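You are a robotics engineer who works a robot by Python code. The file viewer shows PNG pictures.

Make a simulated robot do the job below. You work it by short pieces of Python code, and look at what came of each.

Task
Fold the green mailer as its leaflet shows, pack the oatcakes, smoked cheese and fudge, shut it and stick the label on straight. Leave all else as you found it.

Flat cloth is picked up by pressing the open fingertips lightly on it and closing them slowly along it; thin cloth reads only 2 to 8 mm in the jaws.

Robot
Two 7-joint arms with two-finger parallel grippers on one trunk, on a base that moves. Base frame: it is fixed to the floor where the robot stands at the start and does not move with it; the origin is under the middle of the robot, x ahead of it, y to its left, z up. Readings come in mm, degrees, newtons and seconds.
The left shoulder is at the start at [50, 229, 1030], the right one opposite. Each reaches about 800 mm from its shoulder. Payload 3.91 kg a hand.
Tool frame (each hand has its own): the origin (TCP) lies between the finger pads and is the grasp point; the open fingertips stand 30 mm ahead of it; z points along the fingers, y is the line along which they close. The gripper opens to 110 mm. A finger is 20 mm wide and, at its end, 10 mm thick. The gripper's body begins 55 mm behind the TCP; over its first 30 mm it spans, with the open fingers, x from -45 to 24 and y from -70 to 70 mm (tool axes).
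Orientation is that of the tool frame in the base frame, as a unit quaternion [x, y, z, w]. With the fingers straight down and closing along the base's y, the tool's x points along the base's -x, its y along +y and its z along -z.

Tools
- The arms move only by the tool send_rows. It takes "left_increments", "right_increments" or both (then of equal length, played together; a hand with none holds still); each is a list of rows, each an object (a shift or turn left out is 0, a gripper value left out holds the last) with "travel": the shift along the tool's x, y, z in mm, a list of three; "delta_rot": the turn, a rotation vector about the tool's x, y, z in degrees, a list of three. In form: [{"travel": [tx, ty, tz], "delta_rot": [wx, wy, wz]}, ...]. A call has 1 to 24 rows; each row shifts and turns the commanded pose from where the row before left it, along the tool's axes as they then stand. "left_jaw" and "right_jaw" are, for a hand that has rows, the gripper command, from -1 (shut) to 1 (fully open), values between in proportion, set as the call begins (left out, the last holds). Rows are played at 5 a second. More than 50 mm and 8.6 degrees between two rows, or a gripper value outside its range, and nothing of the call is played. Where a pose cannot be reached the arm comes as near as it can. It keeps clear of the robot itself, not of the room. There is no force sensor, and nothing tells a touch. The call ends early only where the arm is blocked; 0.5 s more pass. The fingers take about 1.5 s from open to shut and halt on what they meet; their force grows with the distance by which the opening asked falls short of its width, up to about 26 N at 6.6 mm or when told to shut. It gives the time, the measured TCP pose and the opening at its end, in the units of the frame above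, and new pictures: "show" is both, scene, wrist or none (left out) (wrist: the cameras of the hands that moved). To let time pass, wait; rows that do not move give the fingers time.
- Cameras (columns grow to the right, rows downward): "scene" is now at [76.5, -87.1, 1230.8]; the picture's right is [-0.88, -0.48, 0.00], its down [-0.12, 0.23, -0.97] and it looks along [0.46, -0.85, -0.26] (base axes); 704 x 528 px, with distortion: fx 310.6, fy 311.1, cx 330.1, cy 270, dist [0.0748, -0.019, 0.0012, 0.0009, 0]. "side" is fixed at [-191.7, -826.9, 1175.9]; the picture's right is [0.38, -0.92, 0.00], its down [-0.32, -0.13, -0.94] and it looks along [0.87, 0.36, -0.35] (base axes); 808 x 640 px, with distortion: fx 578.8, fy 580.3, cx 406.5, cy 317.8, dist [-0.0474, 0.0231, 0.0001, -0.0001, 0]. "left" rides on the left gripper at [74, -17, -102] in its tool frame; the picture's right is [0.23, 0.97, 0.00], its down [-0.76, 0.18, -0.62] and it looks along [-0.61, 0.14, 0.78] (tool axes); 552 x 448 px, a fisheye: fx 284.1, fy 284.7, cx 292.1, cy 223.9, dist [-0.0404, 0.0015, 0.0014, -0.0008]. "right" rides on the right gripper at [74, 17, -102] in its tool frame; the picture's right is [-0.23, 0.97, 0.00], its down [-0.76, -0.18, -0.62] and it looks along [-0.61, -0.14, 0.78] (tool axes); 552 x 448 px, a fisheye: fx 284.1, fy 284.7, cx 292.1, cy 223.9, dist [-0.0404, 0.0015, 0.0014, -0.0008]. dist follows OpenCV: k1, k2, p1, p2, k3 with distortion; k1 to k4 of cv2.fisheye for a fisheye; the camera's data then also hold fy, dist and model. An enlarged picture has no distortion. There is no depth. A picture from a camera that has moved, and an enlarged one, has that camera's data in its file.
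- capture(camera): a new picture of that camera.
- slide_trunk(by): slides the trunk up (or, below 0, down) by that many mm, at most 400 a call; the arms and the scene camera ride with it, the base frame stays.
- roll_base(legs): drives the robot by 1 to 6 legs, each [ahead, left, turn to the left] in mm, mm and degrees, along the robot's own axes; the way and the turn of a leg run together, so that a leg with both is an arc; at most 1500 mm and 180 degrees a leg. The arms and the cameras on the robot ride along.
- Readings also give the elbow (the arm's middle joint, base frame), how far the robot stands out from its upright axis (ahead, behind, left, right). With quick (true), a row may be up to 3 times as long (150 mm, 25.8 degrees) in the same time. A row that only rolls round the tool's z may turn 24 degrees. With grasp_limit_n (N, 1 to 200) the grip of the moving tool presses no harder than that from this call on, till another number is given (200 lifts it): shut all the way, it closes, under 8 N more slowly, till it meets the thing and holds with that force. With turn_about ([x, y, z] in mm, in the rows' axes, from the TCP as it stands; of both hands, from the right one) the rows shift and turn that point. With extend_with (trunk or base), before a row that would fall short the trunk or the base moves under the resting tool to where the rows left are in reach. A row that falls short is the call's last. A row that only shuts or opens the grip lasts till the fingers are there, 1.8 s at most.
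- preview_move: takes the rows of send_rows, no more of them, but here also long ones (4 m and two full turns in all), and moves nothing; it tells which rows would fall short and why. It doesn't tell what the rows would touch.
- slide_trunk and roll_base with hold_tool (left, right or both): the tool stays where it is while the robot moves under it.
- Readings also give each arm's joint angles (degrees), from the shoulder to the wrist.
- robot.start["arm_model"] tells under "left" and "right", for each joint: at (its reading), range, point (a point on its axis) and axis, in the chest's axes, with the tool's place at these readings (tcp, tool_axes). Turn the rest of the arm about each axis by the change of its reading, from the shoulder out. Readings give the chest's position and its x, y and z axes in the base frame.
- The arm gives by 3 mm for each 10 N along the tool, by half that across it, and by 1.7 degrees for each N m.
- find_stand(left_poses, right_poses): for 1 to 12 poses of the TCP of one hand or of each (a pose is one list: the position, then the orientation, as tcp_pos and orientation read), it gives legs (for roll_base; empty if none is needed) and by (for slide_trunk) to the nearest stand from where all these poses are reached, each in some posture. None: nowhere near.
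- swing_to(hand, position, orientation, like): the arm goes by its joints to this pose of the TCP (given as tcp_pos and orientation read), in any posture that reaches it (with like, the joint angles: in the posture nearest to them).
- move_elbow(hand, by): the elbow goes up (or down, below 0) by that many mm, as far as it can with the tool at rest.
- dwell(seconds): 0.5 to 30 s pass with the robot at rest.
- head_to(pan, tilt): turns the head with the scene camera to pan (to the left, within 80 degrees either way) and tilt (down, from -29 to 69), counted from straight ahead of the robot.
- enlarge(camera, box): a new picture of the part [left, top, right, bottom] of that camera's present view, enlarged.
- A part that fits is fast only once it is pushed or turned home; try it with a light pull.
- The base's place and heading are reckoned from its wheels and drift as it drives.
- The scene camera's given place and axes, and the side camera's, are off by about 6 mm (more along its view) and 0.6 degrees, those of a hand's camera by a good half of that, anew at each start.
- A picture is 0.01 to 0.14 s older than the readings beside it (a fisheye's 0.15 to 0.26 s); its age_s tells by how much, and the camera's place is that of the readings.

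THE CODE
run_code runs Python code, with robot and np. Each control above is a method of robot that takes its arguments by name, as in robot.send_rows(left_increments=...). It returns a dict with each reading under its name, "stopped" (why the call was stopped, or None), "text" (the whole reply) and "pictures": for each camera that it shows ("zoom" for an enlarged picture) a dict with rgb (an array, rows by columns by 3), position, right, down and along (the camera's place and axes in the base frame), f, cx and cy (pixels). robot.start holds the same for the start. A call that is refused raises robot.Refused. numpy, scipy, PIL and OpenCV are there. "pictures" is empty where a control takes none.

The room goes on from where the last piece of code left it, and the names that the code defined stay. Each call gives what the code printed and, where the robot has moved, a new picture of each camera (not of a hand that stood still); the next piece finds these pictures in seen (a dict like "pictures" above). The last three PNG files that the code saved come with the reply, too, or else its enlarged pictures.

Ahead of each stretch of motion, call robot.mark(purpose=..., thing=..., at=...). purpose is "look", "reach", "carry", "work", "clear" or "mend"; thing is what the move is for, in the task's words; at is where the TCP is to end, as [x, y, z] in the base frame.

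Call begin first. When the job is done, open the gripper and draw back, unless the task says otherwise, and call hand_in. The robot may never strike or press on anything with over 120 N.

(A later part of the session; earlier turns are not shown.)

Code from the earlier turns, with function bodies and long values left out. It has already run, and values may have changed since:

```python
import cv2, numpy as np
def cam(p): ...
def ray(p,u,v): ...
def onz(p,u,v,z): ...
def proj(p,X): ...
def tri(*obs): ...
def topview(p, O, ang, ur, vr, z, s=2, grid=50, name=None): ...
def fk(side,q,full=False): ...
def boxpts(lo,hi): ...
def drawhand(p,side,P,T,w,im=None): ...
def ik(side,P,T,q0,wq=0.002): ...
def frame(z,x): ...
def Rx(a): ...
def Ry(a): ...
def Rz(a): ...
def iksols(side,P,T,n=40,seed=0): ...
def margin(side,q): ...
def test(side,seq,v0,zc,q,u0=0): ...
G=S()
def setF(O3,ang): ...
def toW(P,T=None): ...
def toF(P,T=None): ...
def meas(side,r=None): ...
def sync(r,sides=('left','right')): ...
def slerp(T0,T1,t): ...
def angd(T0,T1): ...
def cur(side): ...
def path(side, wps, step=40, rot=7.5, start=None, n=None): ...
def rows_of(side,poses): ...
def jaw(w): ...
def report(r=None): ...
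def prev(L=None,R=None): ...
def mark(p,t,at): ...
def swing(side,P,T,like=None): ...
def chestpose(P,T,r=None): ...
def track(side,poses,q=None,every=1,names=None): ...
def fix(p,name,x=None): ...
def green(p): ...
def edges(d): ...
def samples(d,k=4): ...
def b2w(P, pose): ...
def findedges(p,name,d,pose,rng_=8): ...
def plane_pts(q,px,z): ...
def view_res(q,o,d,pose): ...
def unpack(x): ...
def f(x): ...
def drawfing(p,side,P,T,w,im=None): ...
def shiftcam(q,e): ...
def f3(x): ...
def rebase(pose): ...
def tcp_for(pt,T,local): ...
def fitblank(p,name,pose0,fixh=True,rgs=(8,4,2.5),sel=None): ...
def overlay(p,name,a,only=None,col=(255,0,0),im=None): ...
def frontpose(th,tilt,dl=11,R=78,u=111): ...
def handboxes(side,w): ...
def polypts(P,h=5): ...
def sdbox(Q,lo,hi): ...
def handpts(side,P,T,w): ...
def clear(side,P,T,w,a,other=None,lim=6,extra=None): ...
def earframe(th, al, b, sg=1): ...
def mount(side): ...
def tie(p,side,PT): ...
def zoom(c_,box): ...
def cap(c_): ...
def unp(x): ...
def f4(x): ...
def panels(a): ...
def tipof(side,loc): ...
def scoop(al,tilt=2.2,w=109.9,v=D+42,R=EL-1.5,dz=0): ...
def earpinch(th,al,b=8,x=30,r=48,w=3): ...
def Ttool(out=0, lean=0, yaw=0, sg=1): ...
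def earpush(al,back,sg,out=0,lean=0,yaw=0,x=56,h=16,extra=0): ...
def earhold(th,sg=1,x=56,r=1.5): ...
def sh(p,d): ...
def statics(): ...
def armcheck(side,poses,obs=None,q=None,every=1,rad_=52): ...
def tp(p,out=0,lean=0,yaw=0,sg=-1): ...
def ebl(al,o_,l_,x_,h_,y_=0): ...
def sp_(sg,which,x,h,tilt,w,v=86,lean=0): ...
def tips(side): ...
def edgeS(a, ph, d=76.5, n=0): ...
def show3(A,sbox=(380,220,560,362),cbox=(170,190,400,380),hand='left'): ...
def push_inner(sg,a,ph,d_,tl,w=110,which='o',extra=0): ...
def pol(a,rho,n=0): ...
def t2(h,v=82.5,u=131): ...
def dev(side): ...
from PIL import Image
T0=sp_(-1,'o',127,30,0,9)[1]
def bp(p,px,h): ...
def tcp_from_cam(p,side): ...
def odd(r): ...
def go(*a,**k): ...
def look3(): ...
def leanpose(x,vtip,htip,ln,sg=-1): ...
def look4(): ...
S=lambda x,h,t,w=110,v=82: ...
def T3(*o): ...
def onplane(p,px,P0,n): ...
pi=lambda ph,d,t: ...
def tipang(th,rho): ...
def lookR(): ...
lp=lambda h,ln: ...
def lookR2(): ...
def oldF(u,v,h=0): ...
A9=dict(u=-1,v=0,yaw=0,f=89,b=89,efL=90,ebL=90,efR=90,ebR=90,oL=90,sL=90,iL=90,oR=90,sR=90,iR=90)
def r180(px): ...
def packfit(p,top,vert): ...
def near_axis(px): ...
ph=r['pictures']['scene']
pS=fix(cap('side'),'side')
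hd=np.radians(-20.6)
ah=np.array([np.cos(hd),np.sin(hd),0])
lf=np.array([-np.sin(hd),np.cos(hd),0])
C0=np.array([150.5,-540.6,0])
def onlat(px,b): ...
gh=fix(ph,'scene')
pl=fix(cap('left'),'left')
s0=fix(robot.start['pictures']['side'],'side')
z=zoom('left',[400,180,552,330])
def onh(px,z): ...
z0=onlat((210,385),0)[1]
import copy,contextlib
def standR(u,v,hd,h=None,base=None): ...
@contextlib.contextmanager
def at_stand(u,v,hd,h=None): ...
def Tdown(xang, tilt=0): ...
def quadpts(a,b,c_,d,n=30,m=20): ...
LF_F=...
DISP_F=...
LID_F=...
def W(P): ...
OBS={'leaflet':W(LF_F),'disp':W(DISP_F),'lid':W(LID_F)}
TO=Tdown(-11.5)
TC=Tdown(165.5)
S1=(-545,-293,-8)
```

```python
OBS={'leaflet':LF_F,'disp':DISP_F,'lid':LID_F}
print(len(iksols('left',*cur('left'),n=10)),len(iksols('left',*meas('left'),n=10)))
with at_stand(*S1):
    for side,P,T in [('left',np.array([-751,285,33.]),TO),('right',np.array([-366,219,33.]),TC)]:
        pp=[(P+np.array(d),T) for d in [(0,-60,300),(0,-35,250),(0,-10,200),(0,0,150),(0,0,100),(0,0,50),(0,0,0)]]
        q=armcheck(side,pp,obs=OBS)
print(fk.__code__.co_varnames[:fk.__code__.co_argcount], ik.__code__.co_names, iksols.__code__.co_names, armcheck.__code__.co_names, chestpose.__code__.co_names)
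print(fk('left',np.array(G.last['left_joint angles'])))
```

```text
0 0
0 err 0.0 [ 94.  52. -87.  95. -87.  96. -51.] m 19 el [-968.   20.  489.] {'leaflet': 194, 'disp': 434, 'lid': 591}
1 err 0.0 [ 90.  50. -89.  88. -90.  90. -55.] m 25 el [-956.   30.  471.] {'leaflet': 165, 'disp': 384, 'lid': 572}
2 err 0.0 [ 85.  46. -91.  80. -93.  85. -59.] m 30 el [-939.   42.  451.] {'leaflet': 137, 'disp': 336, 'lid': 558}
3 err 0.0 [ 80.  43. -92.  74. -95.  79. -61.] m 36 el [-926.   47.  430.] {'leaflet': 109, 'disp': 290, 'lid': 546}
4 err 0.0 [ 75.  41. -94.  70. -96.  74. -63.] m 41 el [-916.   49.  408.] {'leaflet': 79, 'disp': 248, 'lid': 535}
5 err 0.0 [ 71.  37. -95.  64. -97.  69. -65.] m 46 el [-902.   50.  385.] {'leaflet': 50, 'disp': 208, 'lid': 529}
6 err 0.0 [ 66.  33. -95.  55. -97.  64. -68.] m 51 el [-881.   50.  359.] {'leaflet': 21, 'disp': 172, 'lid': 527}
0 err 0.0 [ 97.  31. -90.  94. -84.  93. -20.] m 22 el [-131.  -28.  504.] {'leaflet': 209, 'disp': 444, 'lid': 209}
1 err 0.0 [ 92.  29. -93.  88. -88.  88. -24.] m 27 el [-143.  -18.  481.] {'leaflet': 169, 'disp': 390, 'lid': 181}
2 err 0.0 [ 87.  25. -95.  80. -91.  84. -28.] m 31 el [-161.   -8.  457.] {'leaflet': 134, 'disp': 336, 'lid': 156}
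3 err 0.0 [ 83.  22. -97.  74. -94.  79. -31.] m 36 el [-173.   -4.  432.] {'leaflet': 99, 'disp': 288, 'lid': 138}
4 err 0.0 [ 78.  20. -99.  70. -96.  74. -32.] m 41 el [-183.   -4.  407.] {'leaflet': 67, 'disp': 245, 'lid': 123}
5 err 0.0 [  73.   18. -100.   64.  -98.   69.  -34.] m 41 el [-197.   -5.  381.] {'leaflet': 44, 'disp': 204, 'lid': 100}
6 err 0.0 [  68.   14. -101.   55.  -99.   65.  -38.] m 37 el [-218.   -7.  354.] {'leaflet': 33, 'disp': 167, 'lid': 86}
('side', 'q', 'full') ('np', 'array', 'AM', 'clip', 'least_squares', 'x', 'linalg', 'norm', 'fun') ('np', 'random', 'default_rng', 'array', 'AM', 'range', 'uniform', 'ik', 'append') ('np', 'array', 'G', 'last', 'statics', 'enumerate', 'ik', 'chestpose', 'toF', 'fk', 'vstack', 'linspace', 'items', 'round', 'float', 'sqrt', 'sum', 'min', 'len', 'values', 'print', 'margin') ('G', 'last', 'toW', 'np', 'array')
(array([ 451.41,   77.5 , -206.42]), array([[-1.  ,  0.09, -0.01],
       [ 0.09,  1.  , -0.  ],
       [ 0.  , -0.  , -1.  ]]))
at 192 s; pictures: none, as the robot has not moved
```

```python
mark('reach','oatcakes (left) and smoked cheese (right)',[-751,285,33])
Lp=path('left',[(np.array([-320,98,342.]),Tdown(2))],step=25,rot=8)
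Rp=path('right',[(np.array([68,92,358.]),Tdown(179))],n=len(Lp))
print(len(Lp),len(Rp))
for (P,T),(P2,T2) in zip(Lp,Rp): print(np.round(P),clear('left',P,T,80,A9,other=('right',P2,T2,75),lim=15),'|',np.round(P2),clear('right',P2,T2,75,A9,lim=15))
prev(L=Lp,R=Rp)
armcheck('left',Lp,obs=OBS,every=3)
```

```text
12 13
[-139.   84.  271.]  | [117.  84. 271.] 
[-156.   85.  278.]  | [113.  84. 278.] 
[-172.   86.  284.]  | [109.  85. 286.] 
[-188.   88.  290.]  | [105.  86. 293.] 
[-205.   89.  297.]  | [101.  86. 300.] 
[-221.   90.  303.]  | [ 97.  87. 307.] 
[-238.   92.  310.]  | [ 93.  88. 315.] 
[-254.   93.  316.]  | [ 88.  88. 322.] 
[-271.   94.  323.]  | [ 84.  89. 329.] 
[-287.   95.  329.]  | [ 80.  90. 336.] 
[-304.   97.  336.]  | [ 76.  91. 344.] 
[-320.   98.  342.]  | [ 72.  91. 351.] 
every row is in reach
0 err 0.0 [  88.   30.  -89.   98.  -91.   90. -109.] m 25 el [-399.  -68.  462.] {'leaflet': 189, 'disp': 498, 'lid': 123}
3 err 0.0 [ 90.  37. -88. 100. -90.  92. -92.] m 23 el [-431.  -90.  471.] {'leaflet': 194, 'disp': 497, 'lid': 152}
6 err 0.0 [ 92.  44. -87.  99. -88.  94. -76.] m 21 el [-457. -114.  480.] {'leaflet': 199, 'disp': 493, 'lid': 189}
9 err 0.0 [ 94.  49. -86.  97. -87.  96. -60.] m 19 el [-477. -136.  487.] {'leaflet': 206, 'disp': 489, 'lid': 231}
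11 err 0.0 [ 95.  52. -86.  95. -86.  97. -50.] m 18 el [-486. -149.  492.] {'leaflet': 213, 'disp': 488, 'lid': 261}
at 192 s; pictures: scene, side
```

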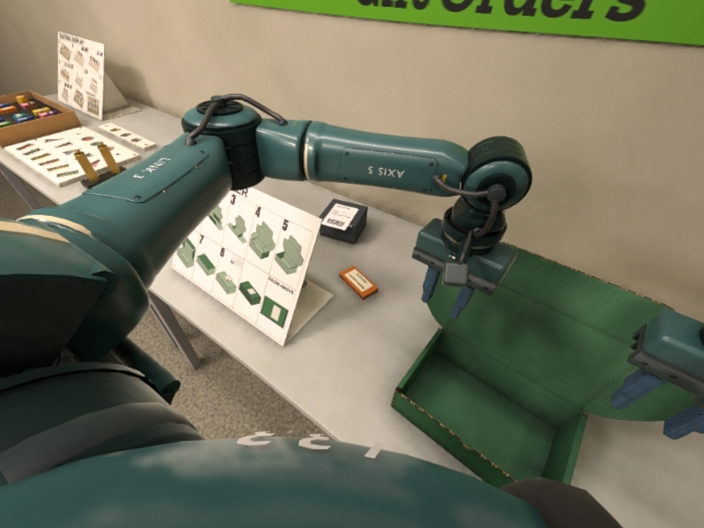

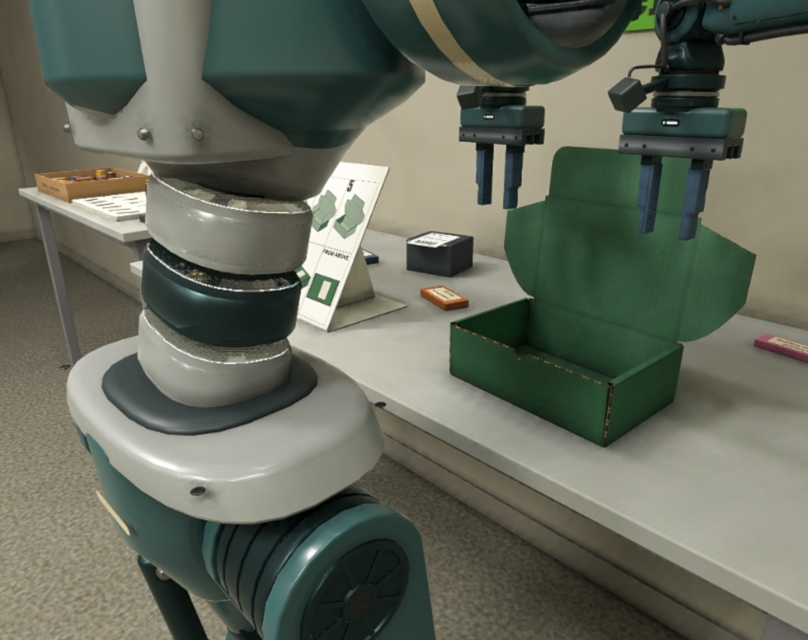

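```python
def pad(a,b):
    n=max(len(a),len(b)); return a+[a[-1]]*(n-len(a)), b+[b[-1]]*(n-len(b))
def stand():
    x,y,h=G.last['robot x, y, heading']; P=toF(np.array([x,y,799.])); return P[0],P[1],h-G.ang
def leg(a,b):
    d=np.array([b[0]-a[0],b[1]-a[1]]); h=np.radians(a[2]); th=np.radians(b[2]-a[2])
    ah=np.array([-np.sin(h),np.cos(h)]); lf=np.array([-np.cos(h),-np.sin(h)])
    v=np.array([d@ah,d@lf]); cs,sn=np.cos(-th/2),np.sin(-th/2)
    v=np.array([cs*v[0]-sn*v[1],sn*v[0]+cs*v[1]])/np.sinc(th/2/np.pi)
    return [round(float(v[0]),1),round(float(v[1]),1),round(float(b[2]-a[2]),1)]
def drive(*wps,**kw):
    a=stand(); legs=[]
    for b in wps: legs.append(leg(a,b)); a=b
    print('legs',legs)
    r=robot.roll_base(legs=legs,**kw); G.last=r; odd(r); sync(r); report(); print('stand',np.round(stand(),1)); return r
Lp,Rp=pad(Lp,Rp)
r=go(L=Lp,R=Rp,lw=82,rw=76)
r=robot.head_to(pan=0,tilt=45); G.last=r
r=drive(S1)
```

```text
left  P[-320.8   97.4  343.8] dev[-0.8 -0.6  1.8] rot[ 0.1 -0.1  0.1] w=81.7 q=[ 96.  52. -86.  95. -86.  98. -50.] el=[-485. -150.  492.]
right P[ 67.3  91.4 359.7] dev[-0.7 -0.6  1.7] rot[ 0.  -0.  -0.2] w=75.7 q=[ 99.  33. -87. 101. -81.  97. -15.] el=[348. -12. 513.]
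t 195.4 stopped None chest [  -3.3 -360.6  469.1]
legs [[52.7, 544.8, -13.6]]
>> stopped in leg 1: the robot was blocked (the scanner: something stands in the base's way); the commanded pose is now the measured one
left  P[-678.4  192.5  343. ] dev[0. 0. 0.] rot[0. 0. 0.] w=81.7 q=[ 96.  52. -86.  95. -86.  98. -50.] el=[-887.  -22.  492.]
right P[-297.3  116.3  359.5] dev[0. 0. 0.] rot[0. 0. 0.] w=75.7 q=[ 99.  33. -87. 101. -81.  97. -15.] el=[-38. -33. 513.]
t 205.4 stopped stopped in leg 1: the robot was blocked (the scanner: something stands in the base's way); the commanded pose is now the measured one chest [-451.3 -314.5  470.5]
stand [-449.1 -312.    -5.3]
at 205 s; pictures: scene, right, left, side
```

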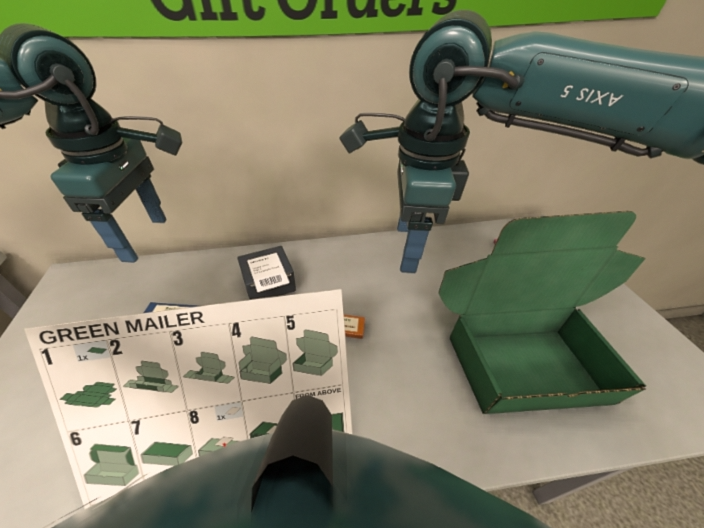

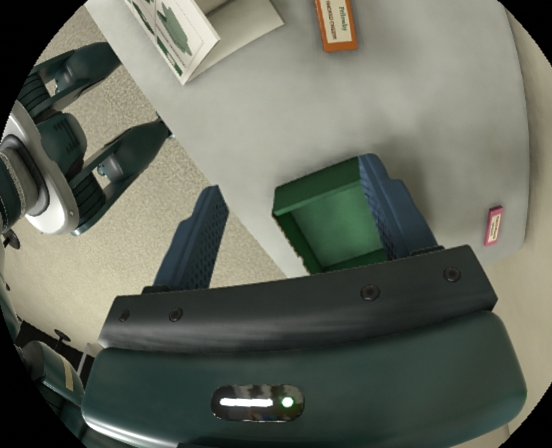

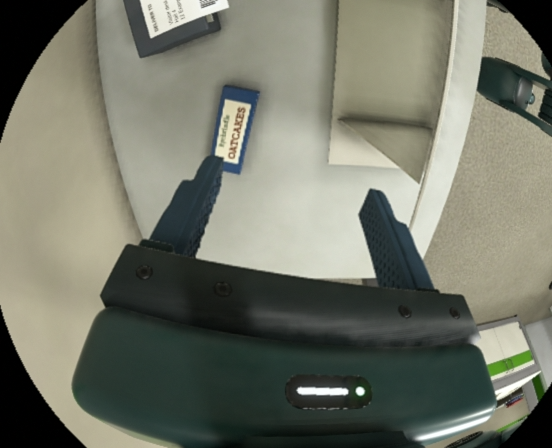

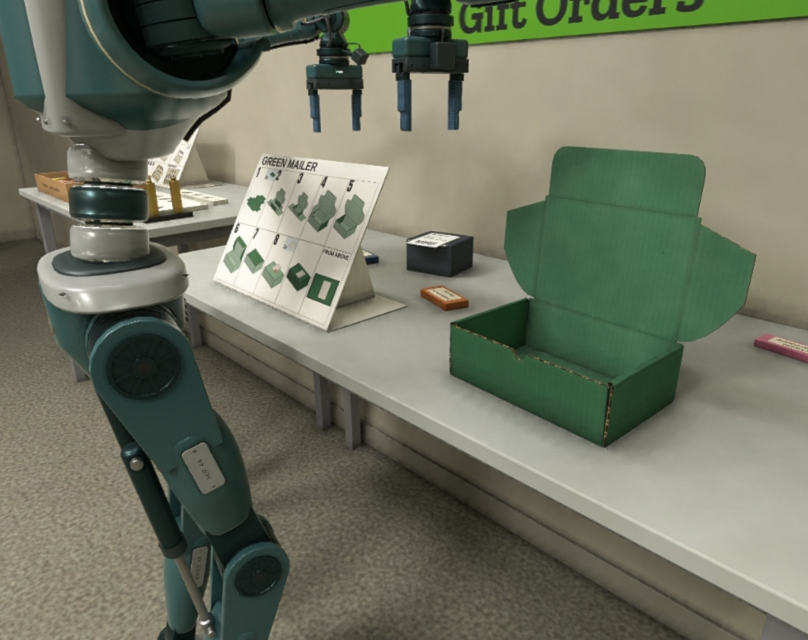

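```python
zl1=zoom('left',[185,70,290,190]); Image.fromarray(zl1['rgb']).save('a.png')
zr1=zoom('right',[290,0,380,70]); Image.fromarray(zr1['rgb']).save('b.png')
zr2=zoom('right',[465,190,525,260]); Image.fromarray(zr2['rgb']).save('c.png')
pl=fix(cap('left'),'left'); pr=fix(cap('right'),'right'); gs=fix(cap('scene'),'scene')
print('leaflet base corners by left cam',bp(pl,(329,164),1.5),bp(pl,(419,183),2),'by right cam',bp(pr,(185,82),2),bp(pr,(284,23),1.5))
print('top corners scene',bp(gs,(342,289),267),bp(gs,(25,329),267))
print('box FL,FR bottom scene',bp(gs,(484,414),0.8),bp(gs,(617,404),0.8))
```

```text
leaflet base corners by left cam [-811.7  117.3    1.5] [-827.9  -67.1    2. ] by right cam [-381.  -40.    2.] [-391.3  146.6    1.5]
top corners scene [-389.6  105.9  267. ] [-805.8   77.4  267. ]
box FL,FR bottom scene [-126.1    5.9    0.8] [128.1   7.8   0.8]
at 205 s; pictures: a.png, b.png, c.png
```

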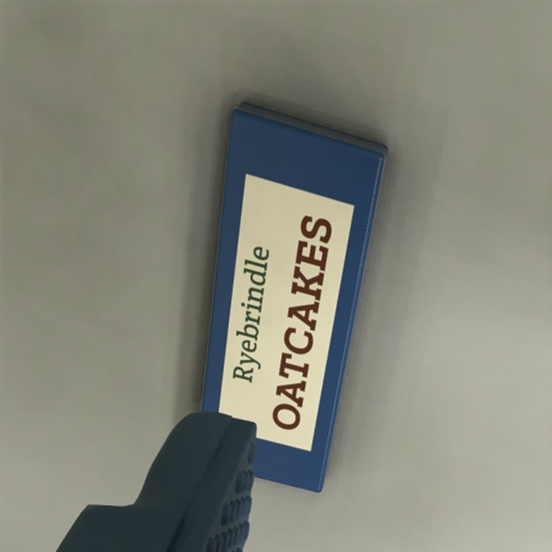

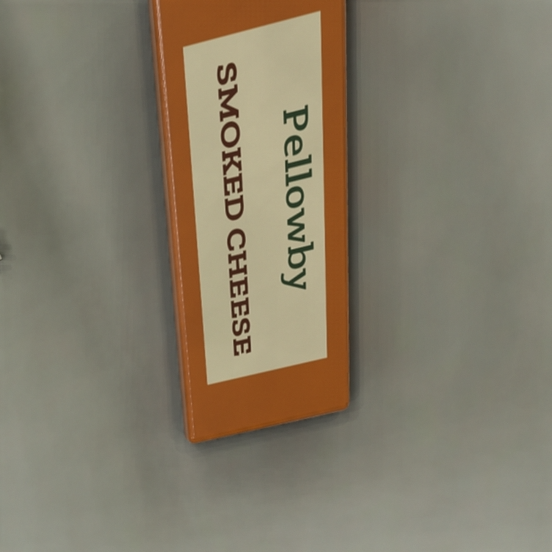

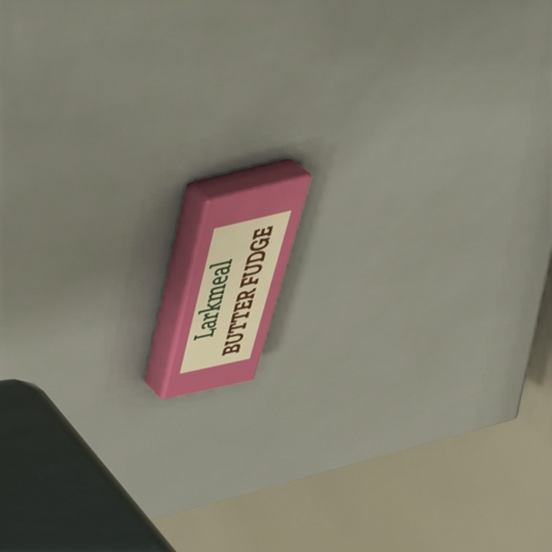

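```python
f1,f2,f3=fix(zl1,'left'),fix(zr1,'right'),fix(zr2,'right')
def rect(p,top,h):
    C=np.array([bp(p,t_,h) for t_ in top]); print(C[:,:2].tolist(),'sides',[round(np.linalg.norm(C[i]-C[(i+1)%4]),1) for i in range(4)],'centre',C.mean(0),'dirs',[round(np.degrees(np.arctan2(*(C[(i+1)%4]-C[i])[1::-1])),1) for i in range(4)]); return C
print('oat label'); rect(f1,[(245,173),(354,206),(311,451),(217,432)],17.2)
print('oat',[bp(f1,q,17.2) for q in [(233,108),(386,154),(322,492)]])
print('cheese label'); rect(f2,[(183,46),(321,11),(328,357),(207,384)],15.3)
print('cheese',[bp(f2,q,15.3) for q in [(191,444),(350,409)]])
print('fudge'); rect(f3,[(203,199),(312,175),(254,379),(162,399)],13)
def bestelbow(side,P,T,obs,n=60):
    Pc,Tc=chestpose(P,T); out=[]
    ch=np.array(G.last['chest position']); A=np.array(G.last['chest axes']).T
    for q in iksols(side,Pc,Tc,n=n):
        out.append(q)
    return out
sol=bestelbow('left',np.array([-751,285,33.]),TO,OBS,n=10); print(len(sol),sol[:2])
print(fk('left',np.array(G.last['left_joint angles']),True))
```

```text
oat label
[[-702.5, 295.5], [-710.8, 254.1], [-816.8, 274.4], [-811.1, 315.8]] sides [np.float64(42.2), np.float64(107.9), np.float64(41.8), np.float64(110.5)] centre [-760.3   284.95   17.2 ] dirs [np.float64(-101.3), np.float64(169.2), np.float64(82.2), np.float64(-10.6)]
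oat [array([-680.5,  298.3,   17.2]), array([-691.2,  241.9,   17.2]), array([-837.2,  270.1,   17.2])]
cheese label
[[-408.1, 211.5], [-398.6, 247.9], [-325.4, 229.6], [-334.8, 192.9]] sides [np.float64(37.6), np.float64(75.5), np.float64(37.9), np.float64(75.6)] centre [-366.72  220.47   15.3 ] dirs [np.float64(75.4), np.float64(-14.0), np.float64(-104.4), np.float64(165.8)]
cheese [array([-322.2,  182.9,   15.3]), array([-309.6,  232.5,   15.3])]
fudge
[[122.1, 447.7], [126.9, 487.8], [250.0, 477.3], [246.8, 438.8]] sides [np.float64(40.4), np.float64(123.5), np.float64(38.6), np.float64(125.0)] centre [186.45 462.9   13.  ] dirs [np.float64(83.2), np.float64(-4.9), np.float64(-94.8), np.float64(175.9)]
8 [array([  73.26,   29.38, -117.09,   38.69,  -70.32,   56.83,  -89.27]), array([  45.36,   16.29,  -10.  ,   38.69, -161.36,   83.7 , -102.9 ])]
(array([ 484.05,  272.41, -126.3 ]), array([[-0.06, -1.  ,  0.  ],
       [-1.  ,  0.06, -0.  ],
       [ 0.  , -0.  , -1.  ]]), array([[ 50.  , 164.6 ,   0.  ],
       [ 50.  , 229.  ,   0.  ],
       [106.58, 302.56,   5.42],
       [254.29, 462.06,  21.01],
       [336.99, 411.38,  35.67],
       [483.72, 272.51,  63.7 ],
       [483.82, 272.48,   8.7 ]]), array([[ 0.  , -1.  ,  0.  ],
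       [-0.1 ,  0.  ,  1.  ],
       [-0.61, -0.79, -0.06],
       [ 0.15, -0.04, -0.99],
       [-0.72,  0.68, -0.14],
       [ 0.69,  0.73,  0.  ],
       [-0.  ,  0.  ,  1.  ]]))
at 205 s; pictures: none, as the robot has not moved
```

```python
def armpts(side,q):
    P,T,pts,ax=fk(side,np.array(q),True)
    ch=np.array(G.last['chest position']); A=np.array(G.last['chest axes']).T
    Wp=[toF(ch+A@p) for p in pts]
    return Wp
def armclear(side,q,obs):
    p=armpts(side,q); sh,el,wr=p[1],p[3],p[5]
    segs=[(sh,el,60),(el,el,70),(el,p[4],55),(p[4],wr,48),(wr,wr,55)]
    out={}
    for k,O in obs.items():
        m=1e9
        for a,b,r_ in segs:
            d=b-a; L=d@d
            t=np.clip((O-a)@d/L,0,1) if L>0 else np.zeros(len(O))
            m=min(m,np.linalg.norm(O-(a+t[:,None]*d),axis=1).min()-r_)
        out[k]=round(m)
    return out,np.round(el)
def scan(side,P,T,obs,n=40,top=6):
    sols=iksols(side,*chestpose(P,T),n=n); res=[]
    for q in sols:
        c_,el=armclear(side,q,obs); res.append((min(c_.values()),el,np.round(q),c_))
    res.sort(key=lambda x:-x[1][2])
    seen_=[]
    for m,el,q,c_ in res:
        if any(np.linalg.norm(el-e)<15 for e in seen_): continue
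        seen_.append(el); print(el,q,c_)
        if len(seen_)>=top: break
PO=np.array([-759,284.5,33.]);TO=Tdown(-10.9); PC=np.array([-366.7,220.5,33.]);TC=Tdown(165.8)
print('here L'); scan('left',PO,TO,OBS)
print('here R'); scan('right',PC,TC,OBS)
print('here R tilt'); scan('right',PC,Tdown(165.8,-20),OBS)
with at_stand(-500,-345,-30):
    print('turned L'); scan('left',PO,TO,OBS); armcheck('left',[(PO+np.array([0,0,h]),TO) for h in (300,200,100,0)],obs=OBS)
```

```text
here L
[-656.   55.  387.] [  77.   -1.  130.   38. -116.  -55.   51.] {'leaflet': 34, 'disp': 174, 'lid': 441}
[-790.   30.  380.] [  73.   30. -116.   38.  -71.   57.  -90.] {'leaflet': 22, 'disp': 174, 'lid': 532}
[-644.   48.  370.] [  73.   -4.  115.   38. -100.  -60.   49.] {'leaflet': 18, 'disp': 174, 'lid': 427}
[-797.   18.  357.] [ 66.  32. -95.  38. -89.  63. -88.] {'leaflet': 1, 'disp': 174, 'lid': 532}
[-797.    9.  338.] [  60.   31.  -77.   38. -103.   68.  -89.] {'leaflet': -17, 'disp': 174, 'lid': 532}
[-793.    3.  323.] [ 56.  30. -64.  38.  66. -72.  90.] {'leaflet': -31, 'disp': 174, 'lid': 532}
here R
[-246.   18.  410.] [  82.   -8. -146.   43.  -49.   49.  -41.] {'leaflet': 41, 'disp': 163, 'lid': 106}
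[-205.   -3.  342.] [ 66.   1. -98.  43.  79. -67. 144.] {'leaflet': 46, 'disp': 163, 'lid': 73}
[-205.  -10.  328.] [  63.    2.  -88.   43. -110.   71.  -37.] {'leaflet': 46, 'disp': 163, 'lid': 72}
[-210.  -22.  306.] [ 57.   1. -73.  43.  56. -76. 140.] {'leaflet': 43, 'disp': 163, 'lid': 73}
[-219.  -33.  290.] [ 53.  -1. -61.  43.  45. -80. 137.] {'leaflet': 40, 'disp': 163, 'lid': 79}
[-315.  -72.  266.] [ 41. -22.   3.  43. 161.  85. -67.] {'leaflet': -6, 'disp': 163, 'lid': 125}
here R tilt
[-162.    9.  390.] [  77.    9. -125.   54.  -59.   38.  -49.] {'leaflet': 88, 'disp': 201, 'lid': 38}
[-149.   -2.  366.] [  71.   12. -112.   54.  105.  -44.  135.] {'leaflet': 89, 'disp': 201, 'lid': 30}
[-145.   -8.  352.] [  68.   13. -104.   54.   98.  -47.  136.] {'leaflet': 90, 'disp': 201, 'lid': 28}
[-143.  -27.  316.] [ 59.  13. -85.  54.  81. -56. 136.] {'leaflet': 90, 'disp': 201, 'lid': 26}
[-146.  -35.  303.] [ 56.  13. -78.  54.  75. -59. 135.] {'leaflet': 90, 'disp': 201, 'lid': 27}
[-153.  -44.  287.] [  52.   12.  -68.   54. -113.   63.  -46.] {'leaflet': 88, 'disp': 201, 'lid': 30}
turned L
[-630.  115.  435.] [  86.   19.  143.   63.   63.   43. -143.] {'leaflet': 87, 'disp': 174, 'lid': 426}
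[-834.   72.  422.] [  76.   63. -123.   63.  -72.   47.  -77.] {'leaflet': 64, 'disp': 174, 'lid': 532}
[-609.  108.  414.] [  82.   15.  134.   63.   76.   49. -146.] {'leaflet': 70, 'disp': 174, 'lid': 399}
[-597.  102.  398.] [ 78.  12. 127.  63. -96. -54.  33.] {'leaflet': 56, 'disp': 174, 'lid': 383}
[-853.   49.  385.] [ 54.  66. -86.  63. -90.  57. -75.] {'leaflet': 33, 'disp': 174, 'lid': 532}
[-856.   42.  372.] [ 46.  65. -74.  63. -95.  60. -75.] {'leaflet': 23, 'disp': 174, 'lid': 532}
0 err 0.0 [ 95.  80. -87.  83. -90.  99. -69.] m 16 el [-901.   23.  478.] {'leaflet': 176, 'disp': 430, 'lid': 604}
1 err 0.0 [ 85.  80. -93.  83. -90.  82. -69.] m 33 el [-901.   23.  463.] {'leaflet': 138, 'disp': 338, 'lid': 567}
2 err 0.0 [ 74.  75. -98.  76. -88.  67. -70.] m 48 el [-884.   38.  441.] {'leaflet': 90, 'disp': 252, 'lid': 543}
3 err 0.0 [ 62.  65. -99.  63. -84.  54. -75.] m 48 el [-848.   57.  399.] {'leaflet': 41, 'disp': 177, 'lid': 535}
at 205 s; pictures: none, as the robot has not moved
```

```python
def withelbow(side,dz,q0=None,pose=None):
    q=np.array(G.last[side+'_joint angles'] if q0 is None else q0,float); P,T=pose or cur(side)
    z0=armpts(side,q)[3][2]; Pc,Tc=chestpose(P,T)
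    from scipy.optimize import least_squares
    from scipy.spatial.transform import Rotation as Ro
    for k in np.linspace(0,1,9)[1:]:
        def f(x):
            p,t=fk(side,x); return np.r_[p-Pc,200*Ro.from_matrix(t.T@Tc).as_rotvec(),0.2*(armpts(side,x)[3][2]-z0-dz*k),0.01*(x-q)]
        q=least_squares(f,q).x
    return q
def follow(side,poses,q,obs,every=1):
    for i,(P,T) in enumerate(poses):
        res=ik(side,*chestpose(P,T),q)
        q=res[0] if isinstance(res,tuple) else res
        if i%every==0 or i==len(poses)-1:
            c_,el=armclear(side,q,obs); p,_=fk(side,q)
            print(i,np.round(P),'err',round(np.linalg.norm(p-chestpose(P,T)[0]),1),np.round(q),el,c_)
    return q
hoverL=(PO+np.array([0,-4,60]),TO)
Lp=path('left',[(PO+np.array([15,-25,255]),TO),(PO+np.array([0,-8,160]),TO),hoverL,(PO,TO)],step=40)
for dz in (0,70,110):
    q=withelbow('left',dz); print('dz',dz,np.round(q),np.round(armpts('left',q)[3])); follow('left',Lp,q,OBS,every=4)
```

```text
dz 0 [ 96.  52. -86.  95. -86.  98. -50.] [-888.  -19.  492.]
0 [-700.  215.  325.] err 0.0 [ 94.  52. -87.  89. -88.  95. -57.] [-888.  -18.  485.] {'leaflet': 174, 'disp': 410, 'lid': 539}
4 [-754.  271.  225.] err 0.0 [ 84.  48. -91.  70. -92.  84. -74.] [-871.   -4.  447.] {'leaflet': 118, 'disp': 327, 'lid': 554}
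8 [-759.  280.   93.] err 0.0 [ 71.  40. -93.  53. -93.  70. -81.] [-835.    9.  388.] {'leaflet': 36, 'disp': 218, 'lid': 534}
10 [-759.  284.   33.] err 0.0 [ 65.  32. -92.  38. -92.  64. -88.] [-798.   17.  354.] {'leaflet': -2, 'disp': 174, 'lid': 532}
dz 70 [ 117.   49. -117.   95.  -73.   83.  -53.] [-880.  -29.  562.]
0 [-700.  215.  325.] err 0.0 [ 115.   49. -118.   89.  -74.   82.  -59.] [-879.  -24.  551.] {'leaflet': 220, 'disp': 410, 'lid': 539}
4 [-754.  271.  225.] err 0.0 [ 100.   45. -119.   70.  -75.   72.  -75.] [-860.    3.  501.] {'leaflet': 156, 'disp': 327, 'lid': 554}
8 [-759.  280.   93.] err 0.0 [  83.   37. -119.   53.  -74.   60.  -82.] [-824.   25.  428.] {'leaflet': 68, 'disp': 218, 'lid': 534}
10 [-759.  284.   33.] err 0.0 [  73.   30. -116.   38.  -70.   57.  -90.] [-790.   30.  381.] {'leaflet': 23, 'disp': 174, 'lid': 532}
dz 110 [ 128.   45. -133.   95.  -64.   75.  -56.] [-864.  -35.  602.]
0 [-700.  215.  325.] err 0.0 [ 124.   45. -133.   89.  -65.   74.  -62.] [-863.  -27.  589.] {'leaflet': 225, 'disp': 410, 'lid': 539}
4 [-754.  271.  225.] err 0.0 [ 107.   41. -133.   70.  -65.   66.  -78.] [-847.    8.  528.] {'leaflet': 169, 'disp': 327, 'lid': 554}
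8 [-759.  280.   93.] err 0.0 [  87.   34. -131.   53.  -63.   56.  -85.] [-813.   33.  445.] {'leaflet': 83, 'disp': 218, 'lid': 534}
10 [-759.  284.   33.] err 0.0 [  76.   28. -128.   38.  -59.   54.  -92.] [-782.   37.  392.] {'leaflet': 33, 'disp': 174, 'lid': 532}
at 205 s; pictures: none, as the robot has not moved
```

```python
mark('reach','oatcakes (left) and smoked cheese (right)',PO)
r=robot.move_elbow(hand='left',by=100); G.last=r; report()
Lp=path('left',[(PO+np.array([15,-25,255]),TO),(PO+np.array([0,-8,160]),TO),(PO+np.array([0,-2,75]),TO)],step=40)
Rp=path('right',[(PC+np.array([20,-25,255]),TC),(PC+np.array([0,-8,160]),TC),(PC+np.array([0,-2,75]),TC)],step=40)
Lp,Rp=pad(Lp,Rp)
follow('left',Lp,np.array(r['left_joint angles']),OBS,every=3); follow('right',Rp,np.array(r['right_joint angles']),OBS,every=3)
r=go(L=Lp,R=Rp)
print(armclear('left',r['left_joint angles'],OBS),armclear('right',r['right_joint angles'],OBS))
```

```text
left  P[-678.1  192.6  343.2] dev[0.3 0.  0.2] rot[0. 0. 0.] w=81.7 q=[ 126.   46. -130.   95.  -66.   77.  -55.] el=[-868.  -32.  596.]
right P[-297.1  116.2  359.3] dev[ 0.2 -0.1 -0.2] rot[0.1 0.1 0.2] w=75.7 q=[ 99.  33. -87. 101. -81.  97. -15.] el=[-40. -36. 514.]
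t 206.9 stopped None chest [-451.2 -314.6  470.1]
0 [-700.  215.  325.] err 0.0 [ 122.   46. -130.   89.  -67.   76.  -61.] [-867.  -27.  581.] {'leaflet': 225, 'disp': 410, 'lid': 539}
3 [-749.  265.  256.] err 0.0 [ 110.   43. -131.   73.  -67.   70.  -76.] [-855.   -0.  540.] {'leaflet': 188, 'disp': 354, 'lid': 560}
6 [-759.  278.  165.] err 0.0 [  97.   39. -130.   63.  -66.   62.  -80.] [-836.   21.  489.] {'leaflet': 128, 'disp': 276, 'lid': 545}
8 [-759.  282.  108.] err 0.0 [  89.   36. -129.   55.  -65.   58.  -84.] [-818.   31.  451.] {'leaflet': 91, 'disp': 229, 'lid': 536}
0 [-314.  143.  336.] err 0.0 [ 96.  29. -89.  95. -84.  94. -17.] [-62. -19. 502.] {'leaflet': 218, 'disp': 463, 'lid': 183}
3 [-353.  201.  256.] err 0.0 [ 89.  16. -93.  76. -90.  87. -22.] [-122.   10.  464.] {'leaflet': 153, 'disp': 360, 'lid': 134}
6 [-367.  214.  165.] err 0.0 [ 81.  11. -97.  66. -95.  78. -25.] [-152.   13.  417.] {'leaflet': 90, 'disp': 270, 'lid': 101}
8 [-367.  218.  108.] err 0.0 [ 75.   8. -99.  58. -97.  73. -29.] [-170.   10.  387.] {'leaflet': 64, 'disp': 221, 'lid': 93}
left  P[-761.   282.2  108.1] dev[-2.  -0.3  0.1] rot[0.1 0.1 0. ] w=81.7 q=[  87.   37. -124.   55.  -70.   60.  -82.] el=[-827.   31.  441.]
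right P[-367.6  217.4  108.6] dev[-0.9 -1.1  0.6] rot[ 0.1 -0.2  0. ] w=75.7 q=[ 75.   8. -98.  58. -98.  74. -28.] el=[-168.    8.  387.]
t 209.7 stopped None chest [-453.4 -315.3  467.2]
({'leaflet': 83, 'disp': 230, 'lid': 538}, array([-826.,   27.,  442.])) ({'leaflet': 61, 'disp': 220, 'lid': 95}, array([-171.,    9.,  385.]))
at 210 s; pictures: scene, right, left, side
```

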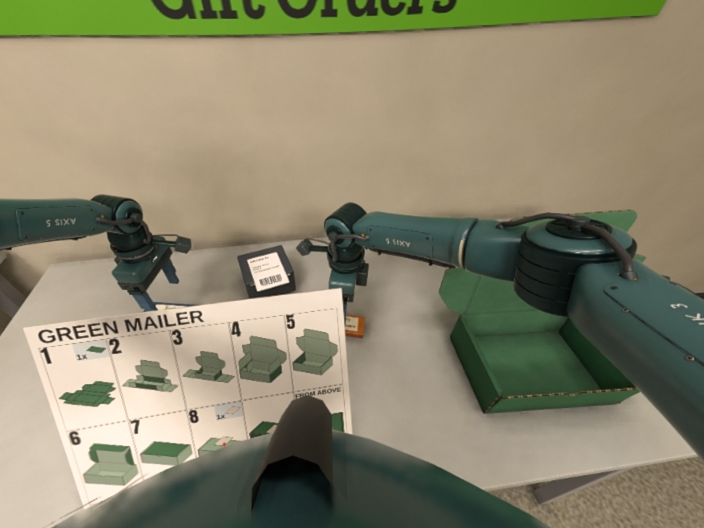

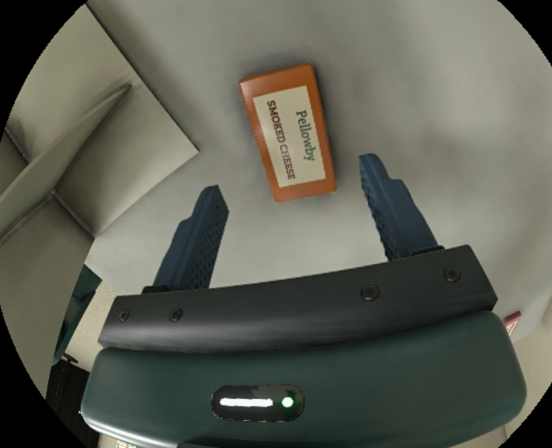

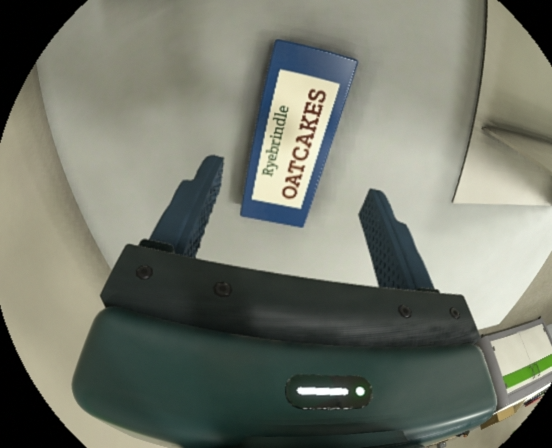

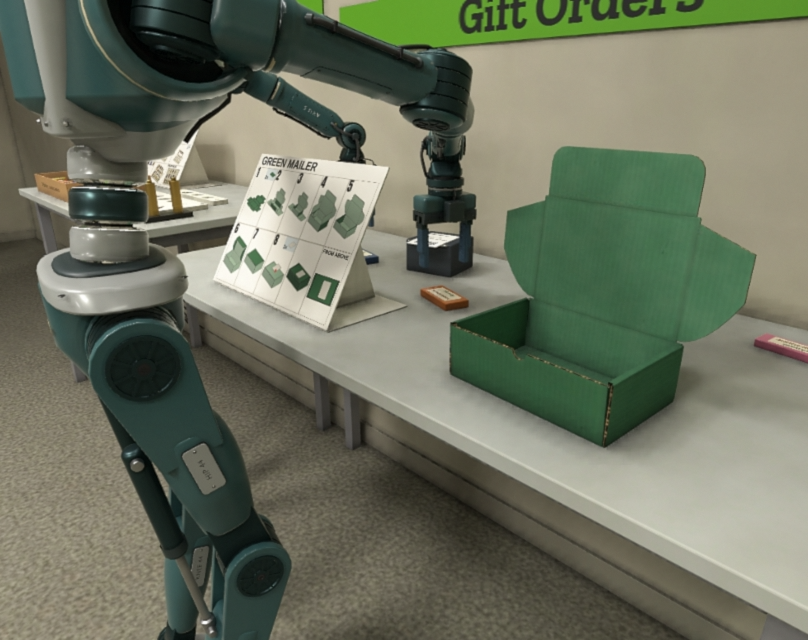

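```python
pl=fix(cap('left'),'left'); pr=fix(cap('right'),'right')
CO=rect(pl,[(277,40),(358,61),(304,227),(240,215)],17.2)
CC=rect(pr,[(240,81),(313,65),(337,190),(277,202)],15.3)
zd=zoom('scene',[222,238,312,305]); Image.fromarray(zd['rgb']).save('a.png')
zd2=zoom('side',[395,220,485,290]); Image.fromarray(zd2['rgb']).save('b.png')
zf=zoom('scene',[20,280,360,528]); Image.fromarray(zf['rgb']).save('c.png')
```

```text
[[-683.9, 297.5], [-694.4, 242.8], [-839.2, 270.1], [-828.3, 326.5]] sides [np.float64(55.7), np.float64(147.4), np.float64(57.4), np.float64(147.3)] centre [-761.45  284.23   17.2 ] dirs [np.float64(-100.9), np.float64(169.3), np.float64(79.1), np.float64(-11.4)]
[[-424.0, 208.3], [-410.8, 256.7], [-312.3, 231.2], [-324.2, 182.4]] sides [np.float64(50.2), np.float64(101.7), np.float64(50.2), np.float64(103.1)] centre [-367.82  219.65   15.3 ] dirs [np.float64(74.7), np.float64(-14.5), np.float64(-103.7), np.float64(165.5)]
at 210 s; pictures: a.png, b.png, c.png
```

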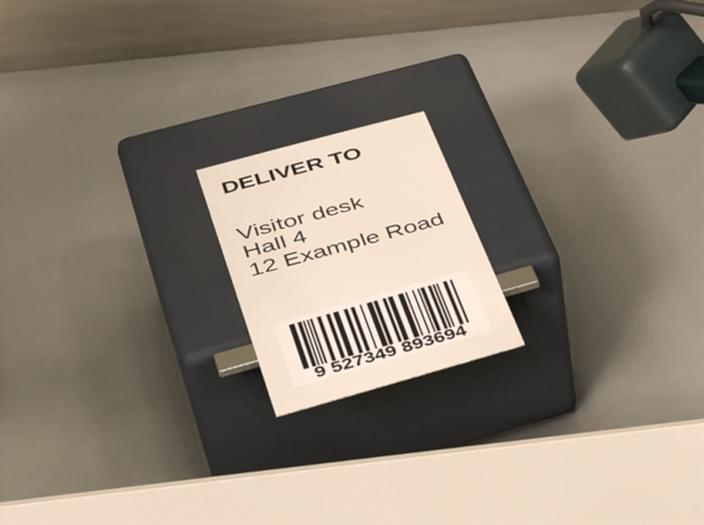

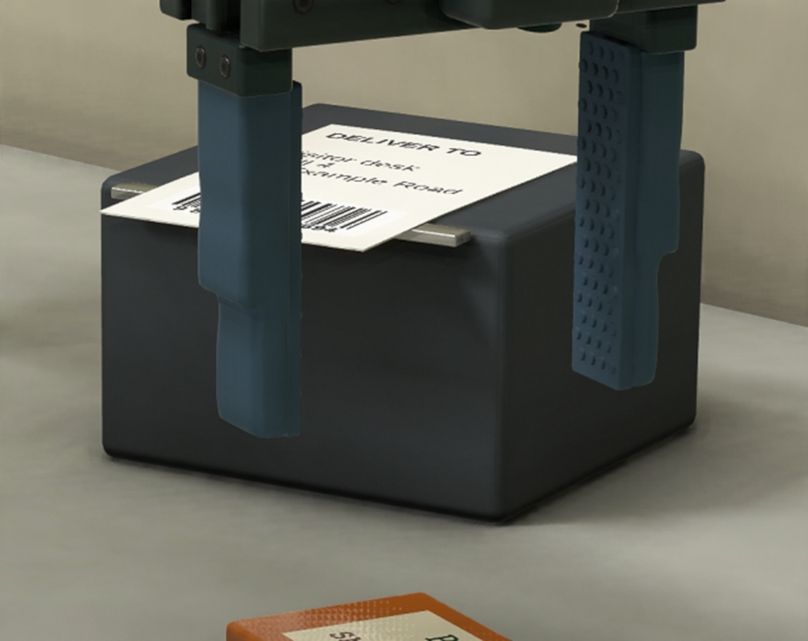

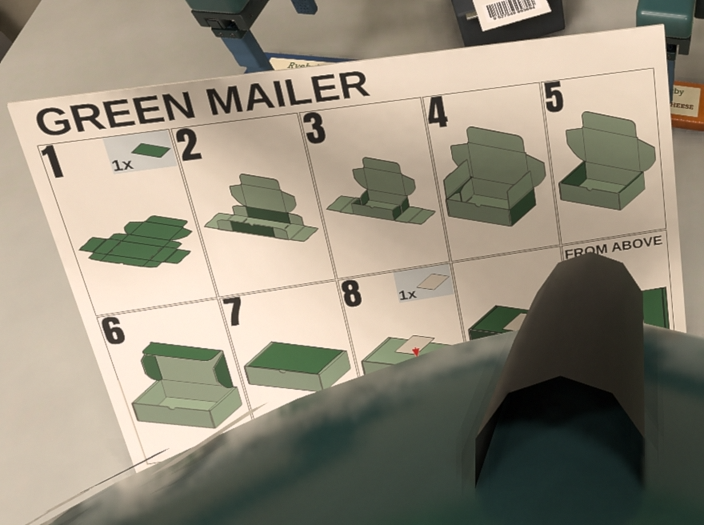

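```python
ZD,ZD2=fix(zd,'scene'),fix(zd2,'side')
PO=np.array([-759.6,284.5,34.]); TO=Tdown(-11.0); PC=np.array([-367,220.6,33.3]); TC=Tdown(165.5)
Lp=[(PO+np.array([0,0,h]),TO) for h in (48,22,6,0)]; Rp=[(PC+np.array([0,0,h]),TC) for h in (48,22,6,0)]
r=go(L=Lp,R=Rp,lw=76,rw=70)
print(armclear('left',r['left_joint angles'],OBS),armclear('right',r['right_joint angles'],OBS))
r=go(L=[Lp[-1]],R=[Rp[-1]],lw=0,rw=0)
GL=toF(*meas('left')); GR=toF(*meas('right'))
```

```text
left  P[-758.9  283.2   33.1] dev[ 0.7 -1.3 -0.9] rot[0.  0.  0.1] w=75.6 q=[  75.   30. -120.   40.  -67.   56.  -90.] el=[-788.   35.  384.]
right P[-366.7  220.7   34.7] dev[0.3 0.1 1.4] rot[ 0.  -0.2 -0.1] w=70.0 q=[  67.    2. -100.   44.  -99.   67.  -35.] el=[-203.   -0.  346.]
t 211.0 stopped None chest [-453.4 -315.3  467.2]
({'leaflet': 26, 'disp': 177, 'lid': 534}, array([-793.,   31.,  385.])) ({'leaflet': 44, 'disp': 163, 'lid': 76}, array([-206.,   -1.,  345.]))
left  P[-758.8  283.2   33. ] dev[ 0.8 -1.3 -1. ] rot[0.  0.  0.1] w=57.3 q=[  75.   30. -120.   40.  -67.   56.  -90.] el=[-791.   33.  385.]
right P[-366.8  220.7   34.7] dev[0.2 0.1 1.4] rot[ 0.  -0.2 -0.1] w=51.3 q=[  67.    2. -100.   44.  -99.   67.  -35.] el=[-203.   -0.  346.]
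t 212.6 stopped None chest [-453.4 -315.3  467.2]
at 213 s; pictures: scene, right, left, side
```

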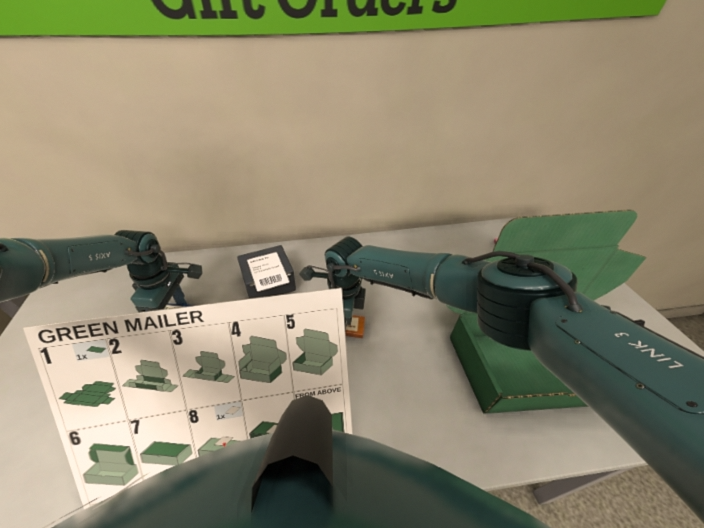

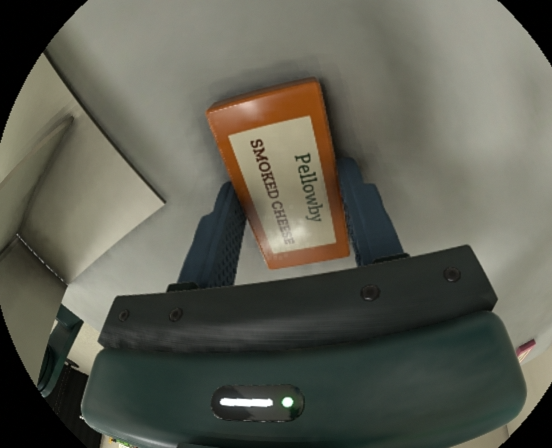

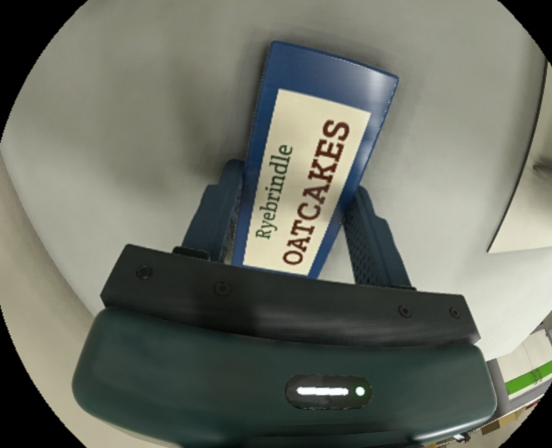

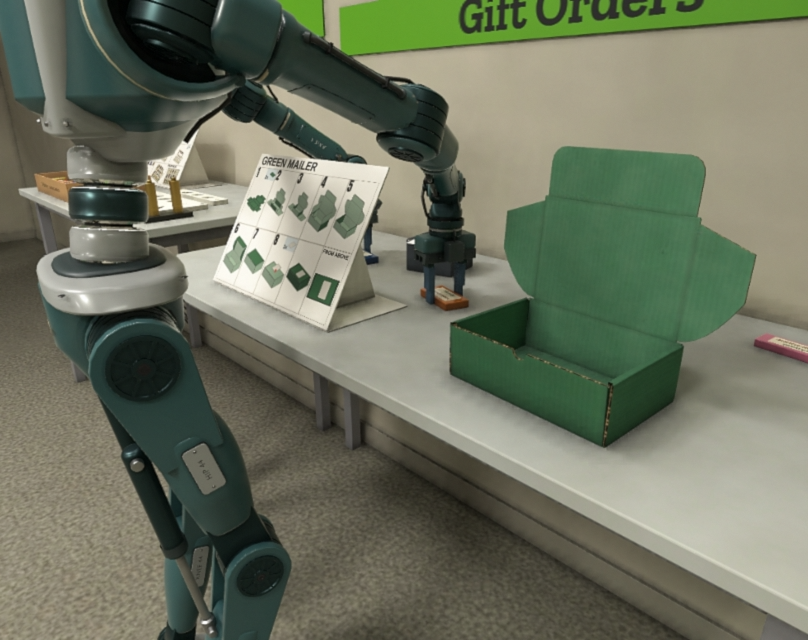

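```python
pS=fix(cap('side'),'side')
x,y,hh=G.last['robot x, y, heading']; hd=np.radians(hh); ah=np.array([np.cos(hd),np.sin(hd),0]); lf=np.array([-np.sin(hd),np.cos(hd),0]); C0=np.array([x,y,0])
for b in (80,120,160): print(b,[onlat(q,b) for q in [(145,365),(188,345),(200,385),(222,425),(240,455),(252,505),(283,550),(288,575),(255,575)]])
def label_pts():
    out=[]
    for a,b in [((275,417),(100,213)),((525,345),(362,251)),((196,169),(329,124))]:
        out.append(T3((ZD,)+a,(ZD2,)+b))
    return out
for o in label_pts(): print(o)
print([bp(ZD,q,75).tolist() for q in [(275,417),(525,345),(425,112),(196,169),(219,376),(539,286),(216,353),(118,143),(465,55),(560,258),(185,358)]])
```

```text
80 [(-26, 834), (35, 848), (43, 783), (67, 707), (89, 645), (98, 543), (143, 425), (147, 364), (87, 398)]
120 [(-32, 851), (26, 865), (34, 802), (56, 731), (77, 671), (85, 575), (128, 462), (132, 405), (76, 437)]
160 [(-38, 868), (17, 881), (24, 822), (46, 754), (65, 698), (73, 607), (114, 500), (118, 446), (64, 476)]
(array([-559.4,  286.9,   72.6]), [0.7, 0.7])
(array([-486.2,  308.1,   73.2]), [0.2, 0.2])
(array([-592.6,  395.8,   74. ]), [0.5, 0.5])
[[-559.1, 283.9, 75.0], [-486.1, 306.1, 75.0], [-519.2, 415.2, 75.0], [-592.4, 394.1, 75.0], [-576.9, 301.8, 75.0], [-481.8, 330.7, 75.0], [-578.7, 311.3, 75.0], [-619.1, 409.1, 75.0], [-506.5, 443.4, 75.0], [-475.2, 342.3, 75.0], [-587.7, 310.1, 75.0]]
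at 213 s; pictures: none, as the robot has not moved
```

```python
def bz(p,px,z): return np.round(toF(onz(p,px[0],px[1],z)))
print('front-left leg foot',bz(s0,(203,524),0),bz(s0,(180,494),0),'corner',bp(s0,(133,265),0.8),'back legs',bz(s0,(353,447),0),bz(s0,(323,428),0))
print('head view foot',bz(gh,(196,366),0))
gs=fix(cap('scene'),'scene'); print('right leg foot',bz(gs,(540,500),0),'table corners',bp(gs,(50,264),0.8))
z=zoom('side',[100,420,420,640]); Image.fromarray(z['rgb']).save('a.png')
print(G.last['stands out'])
```

```text
front-left leg foot [-1039.  -103.  -798.] [-1223.  -103.  -798.] corner [-1064.5  -162.      0.8] back legs [-1082.   477.  -798.] [-1263.   465.  -798.]
head view foot [-1049.  -105.  -798.]
right leg foot [ 337.  -21. -798.] table corners [-1141.8   506.4     0.8]
[626.0, 295.0, 439.0, 295.0]
at 213 s; pictures: a.png
```

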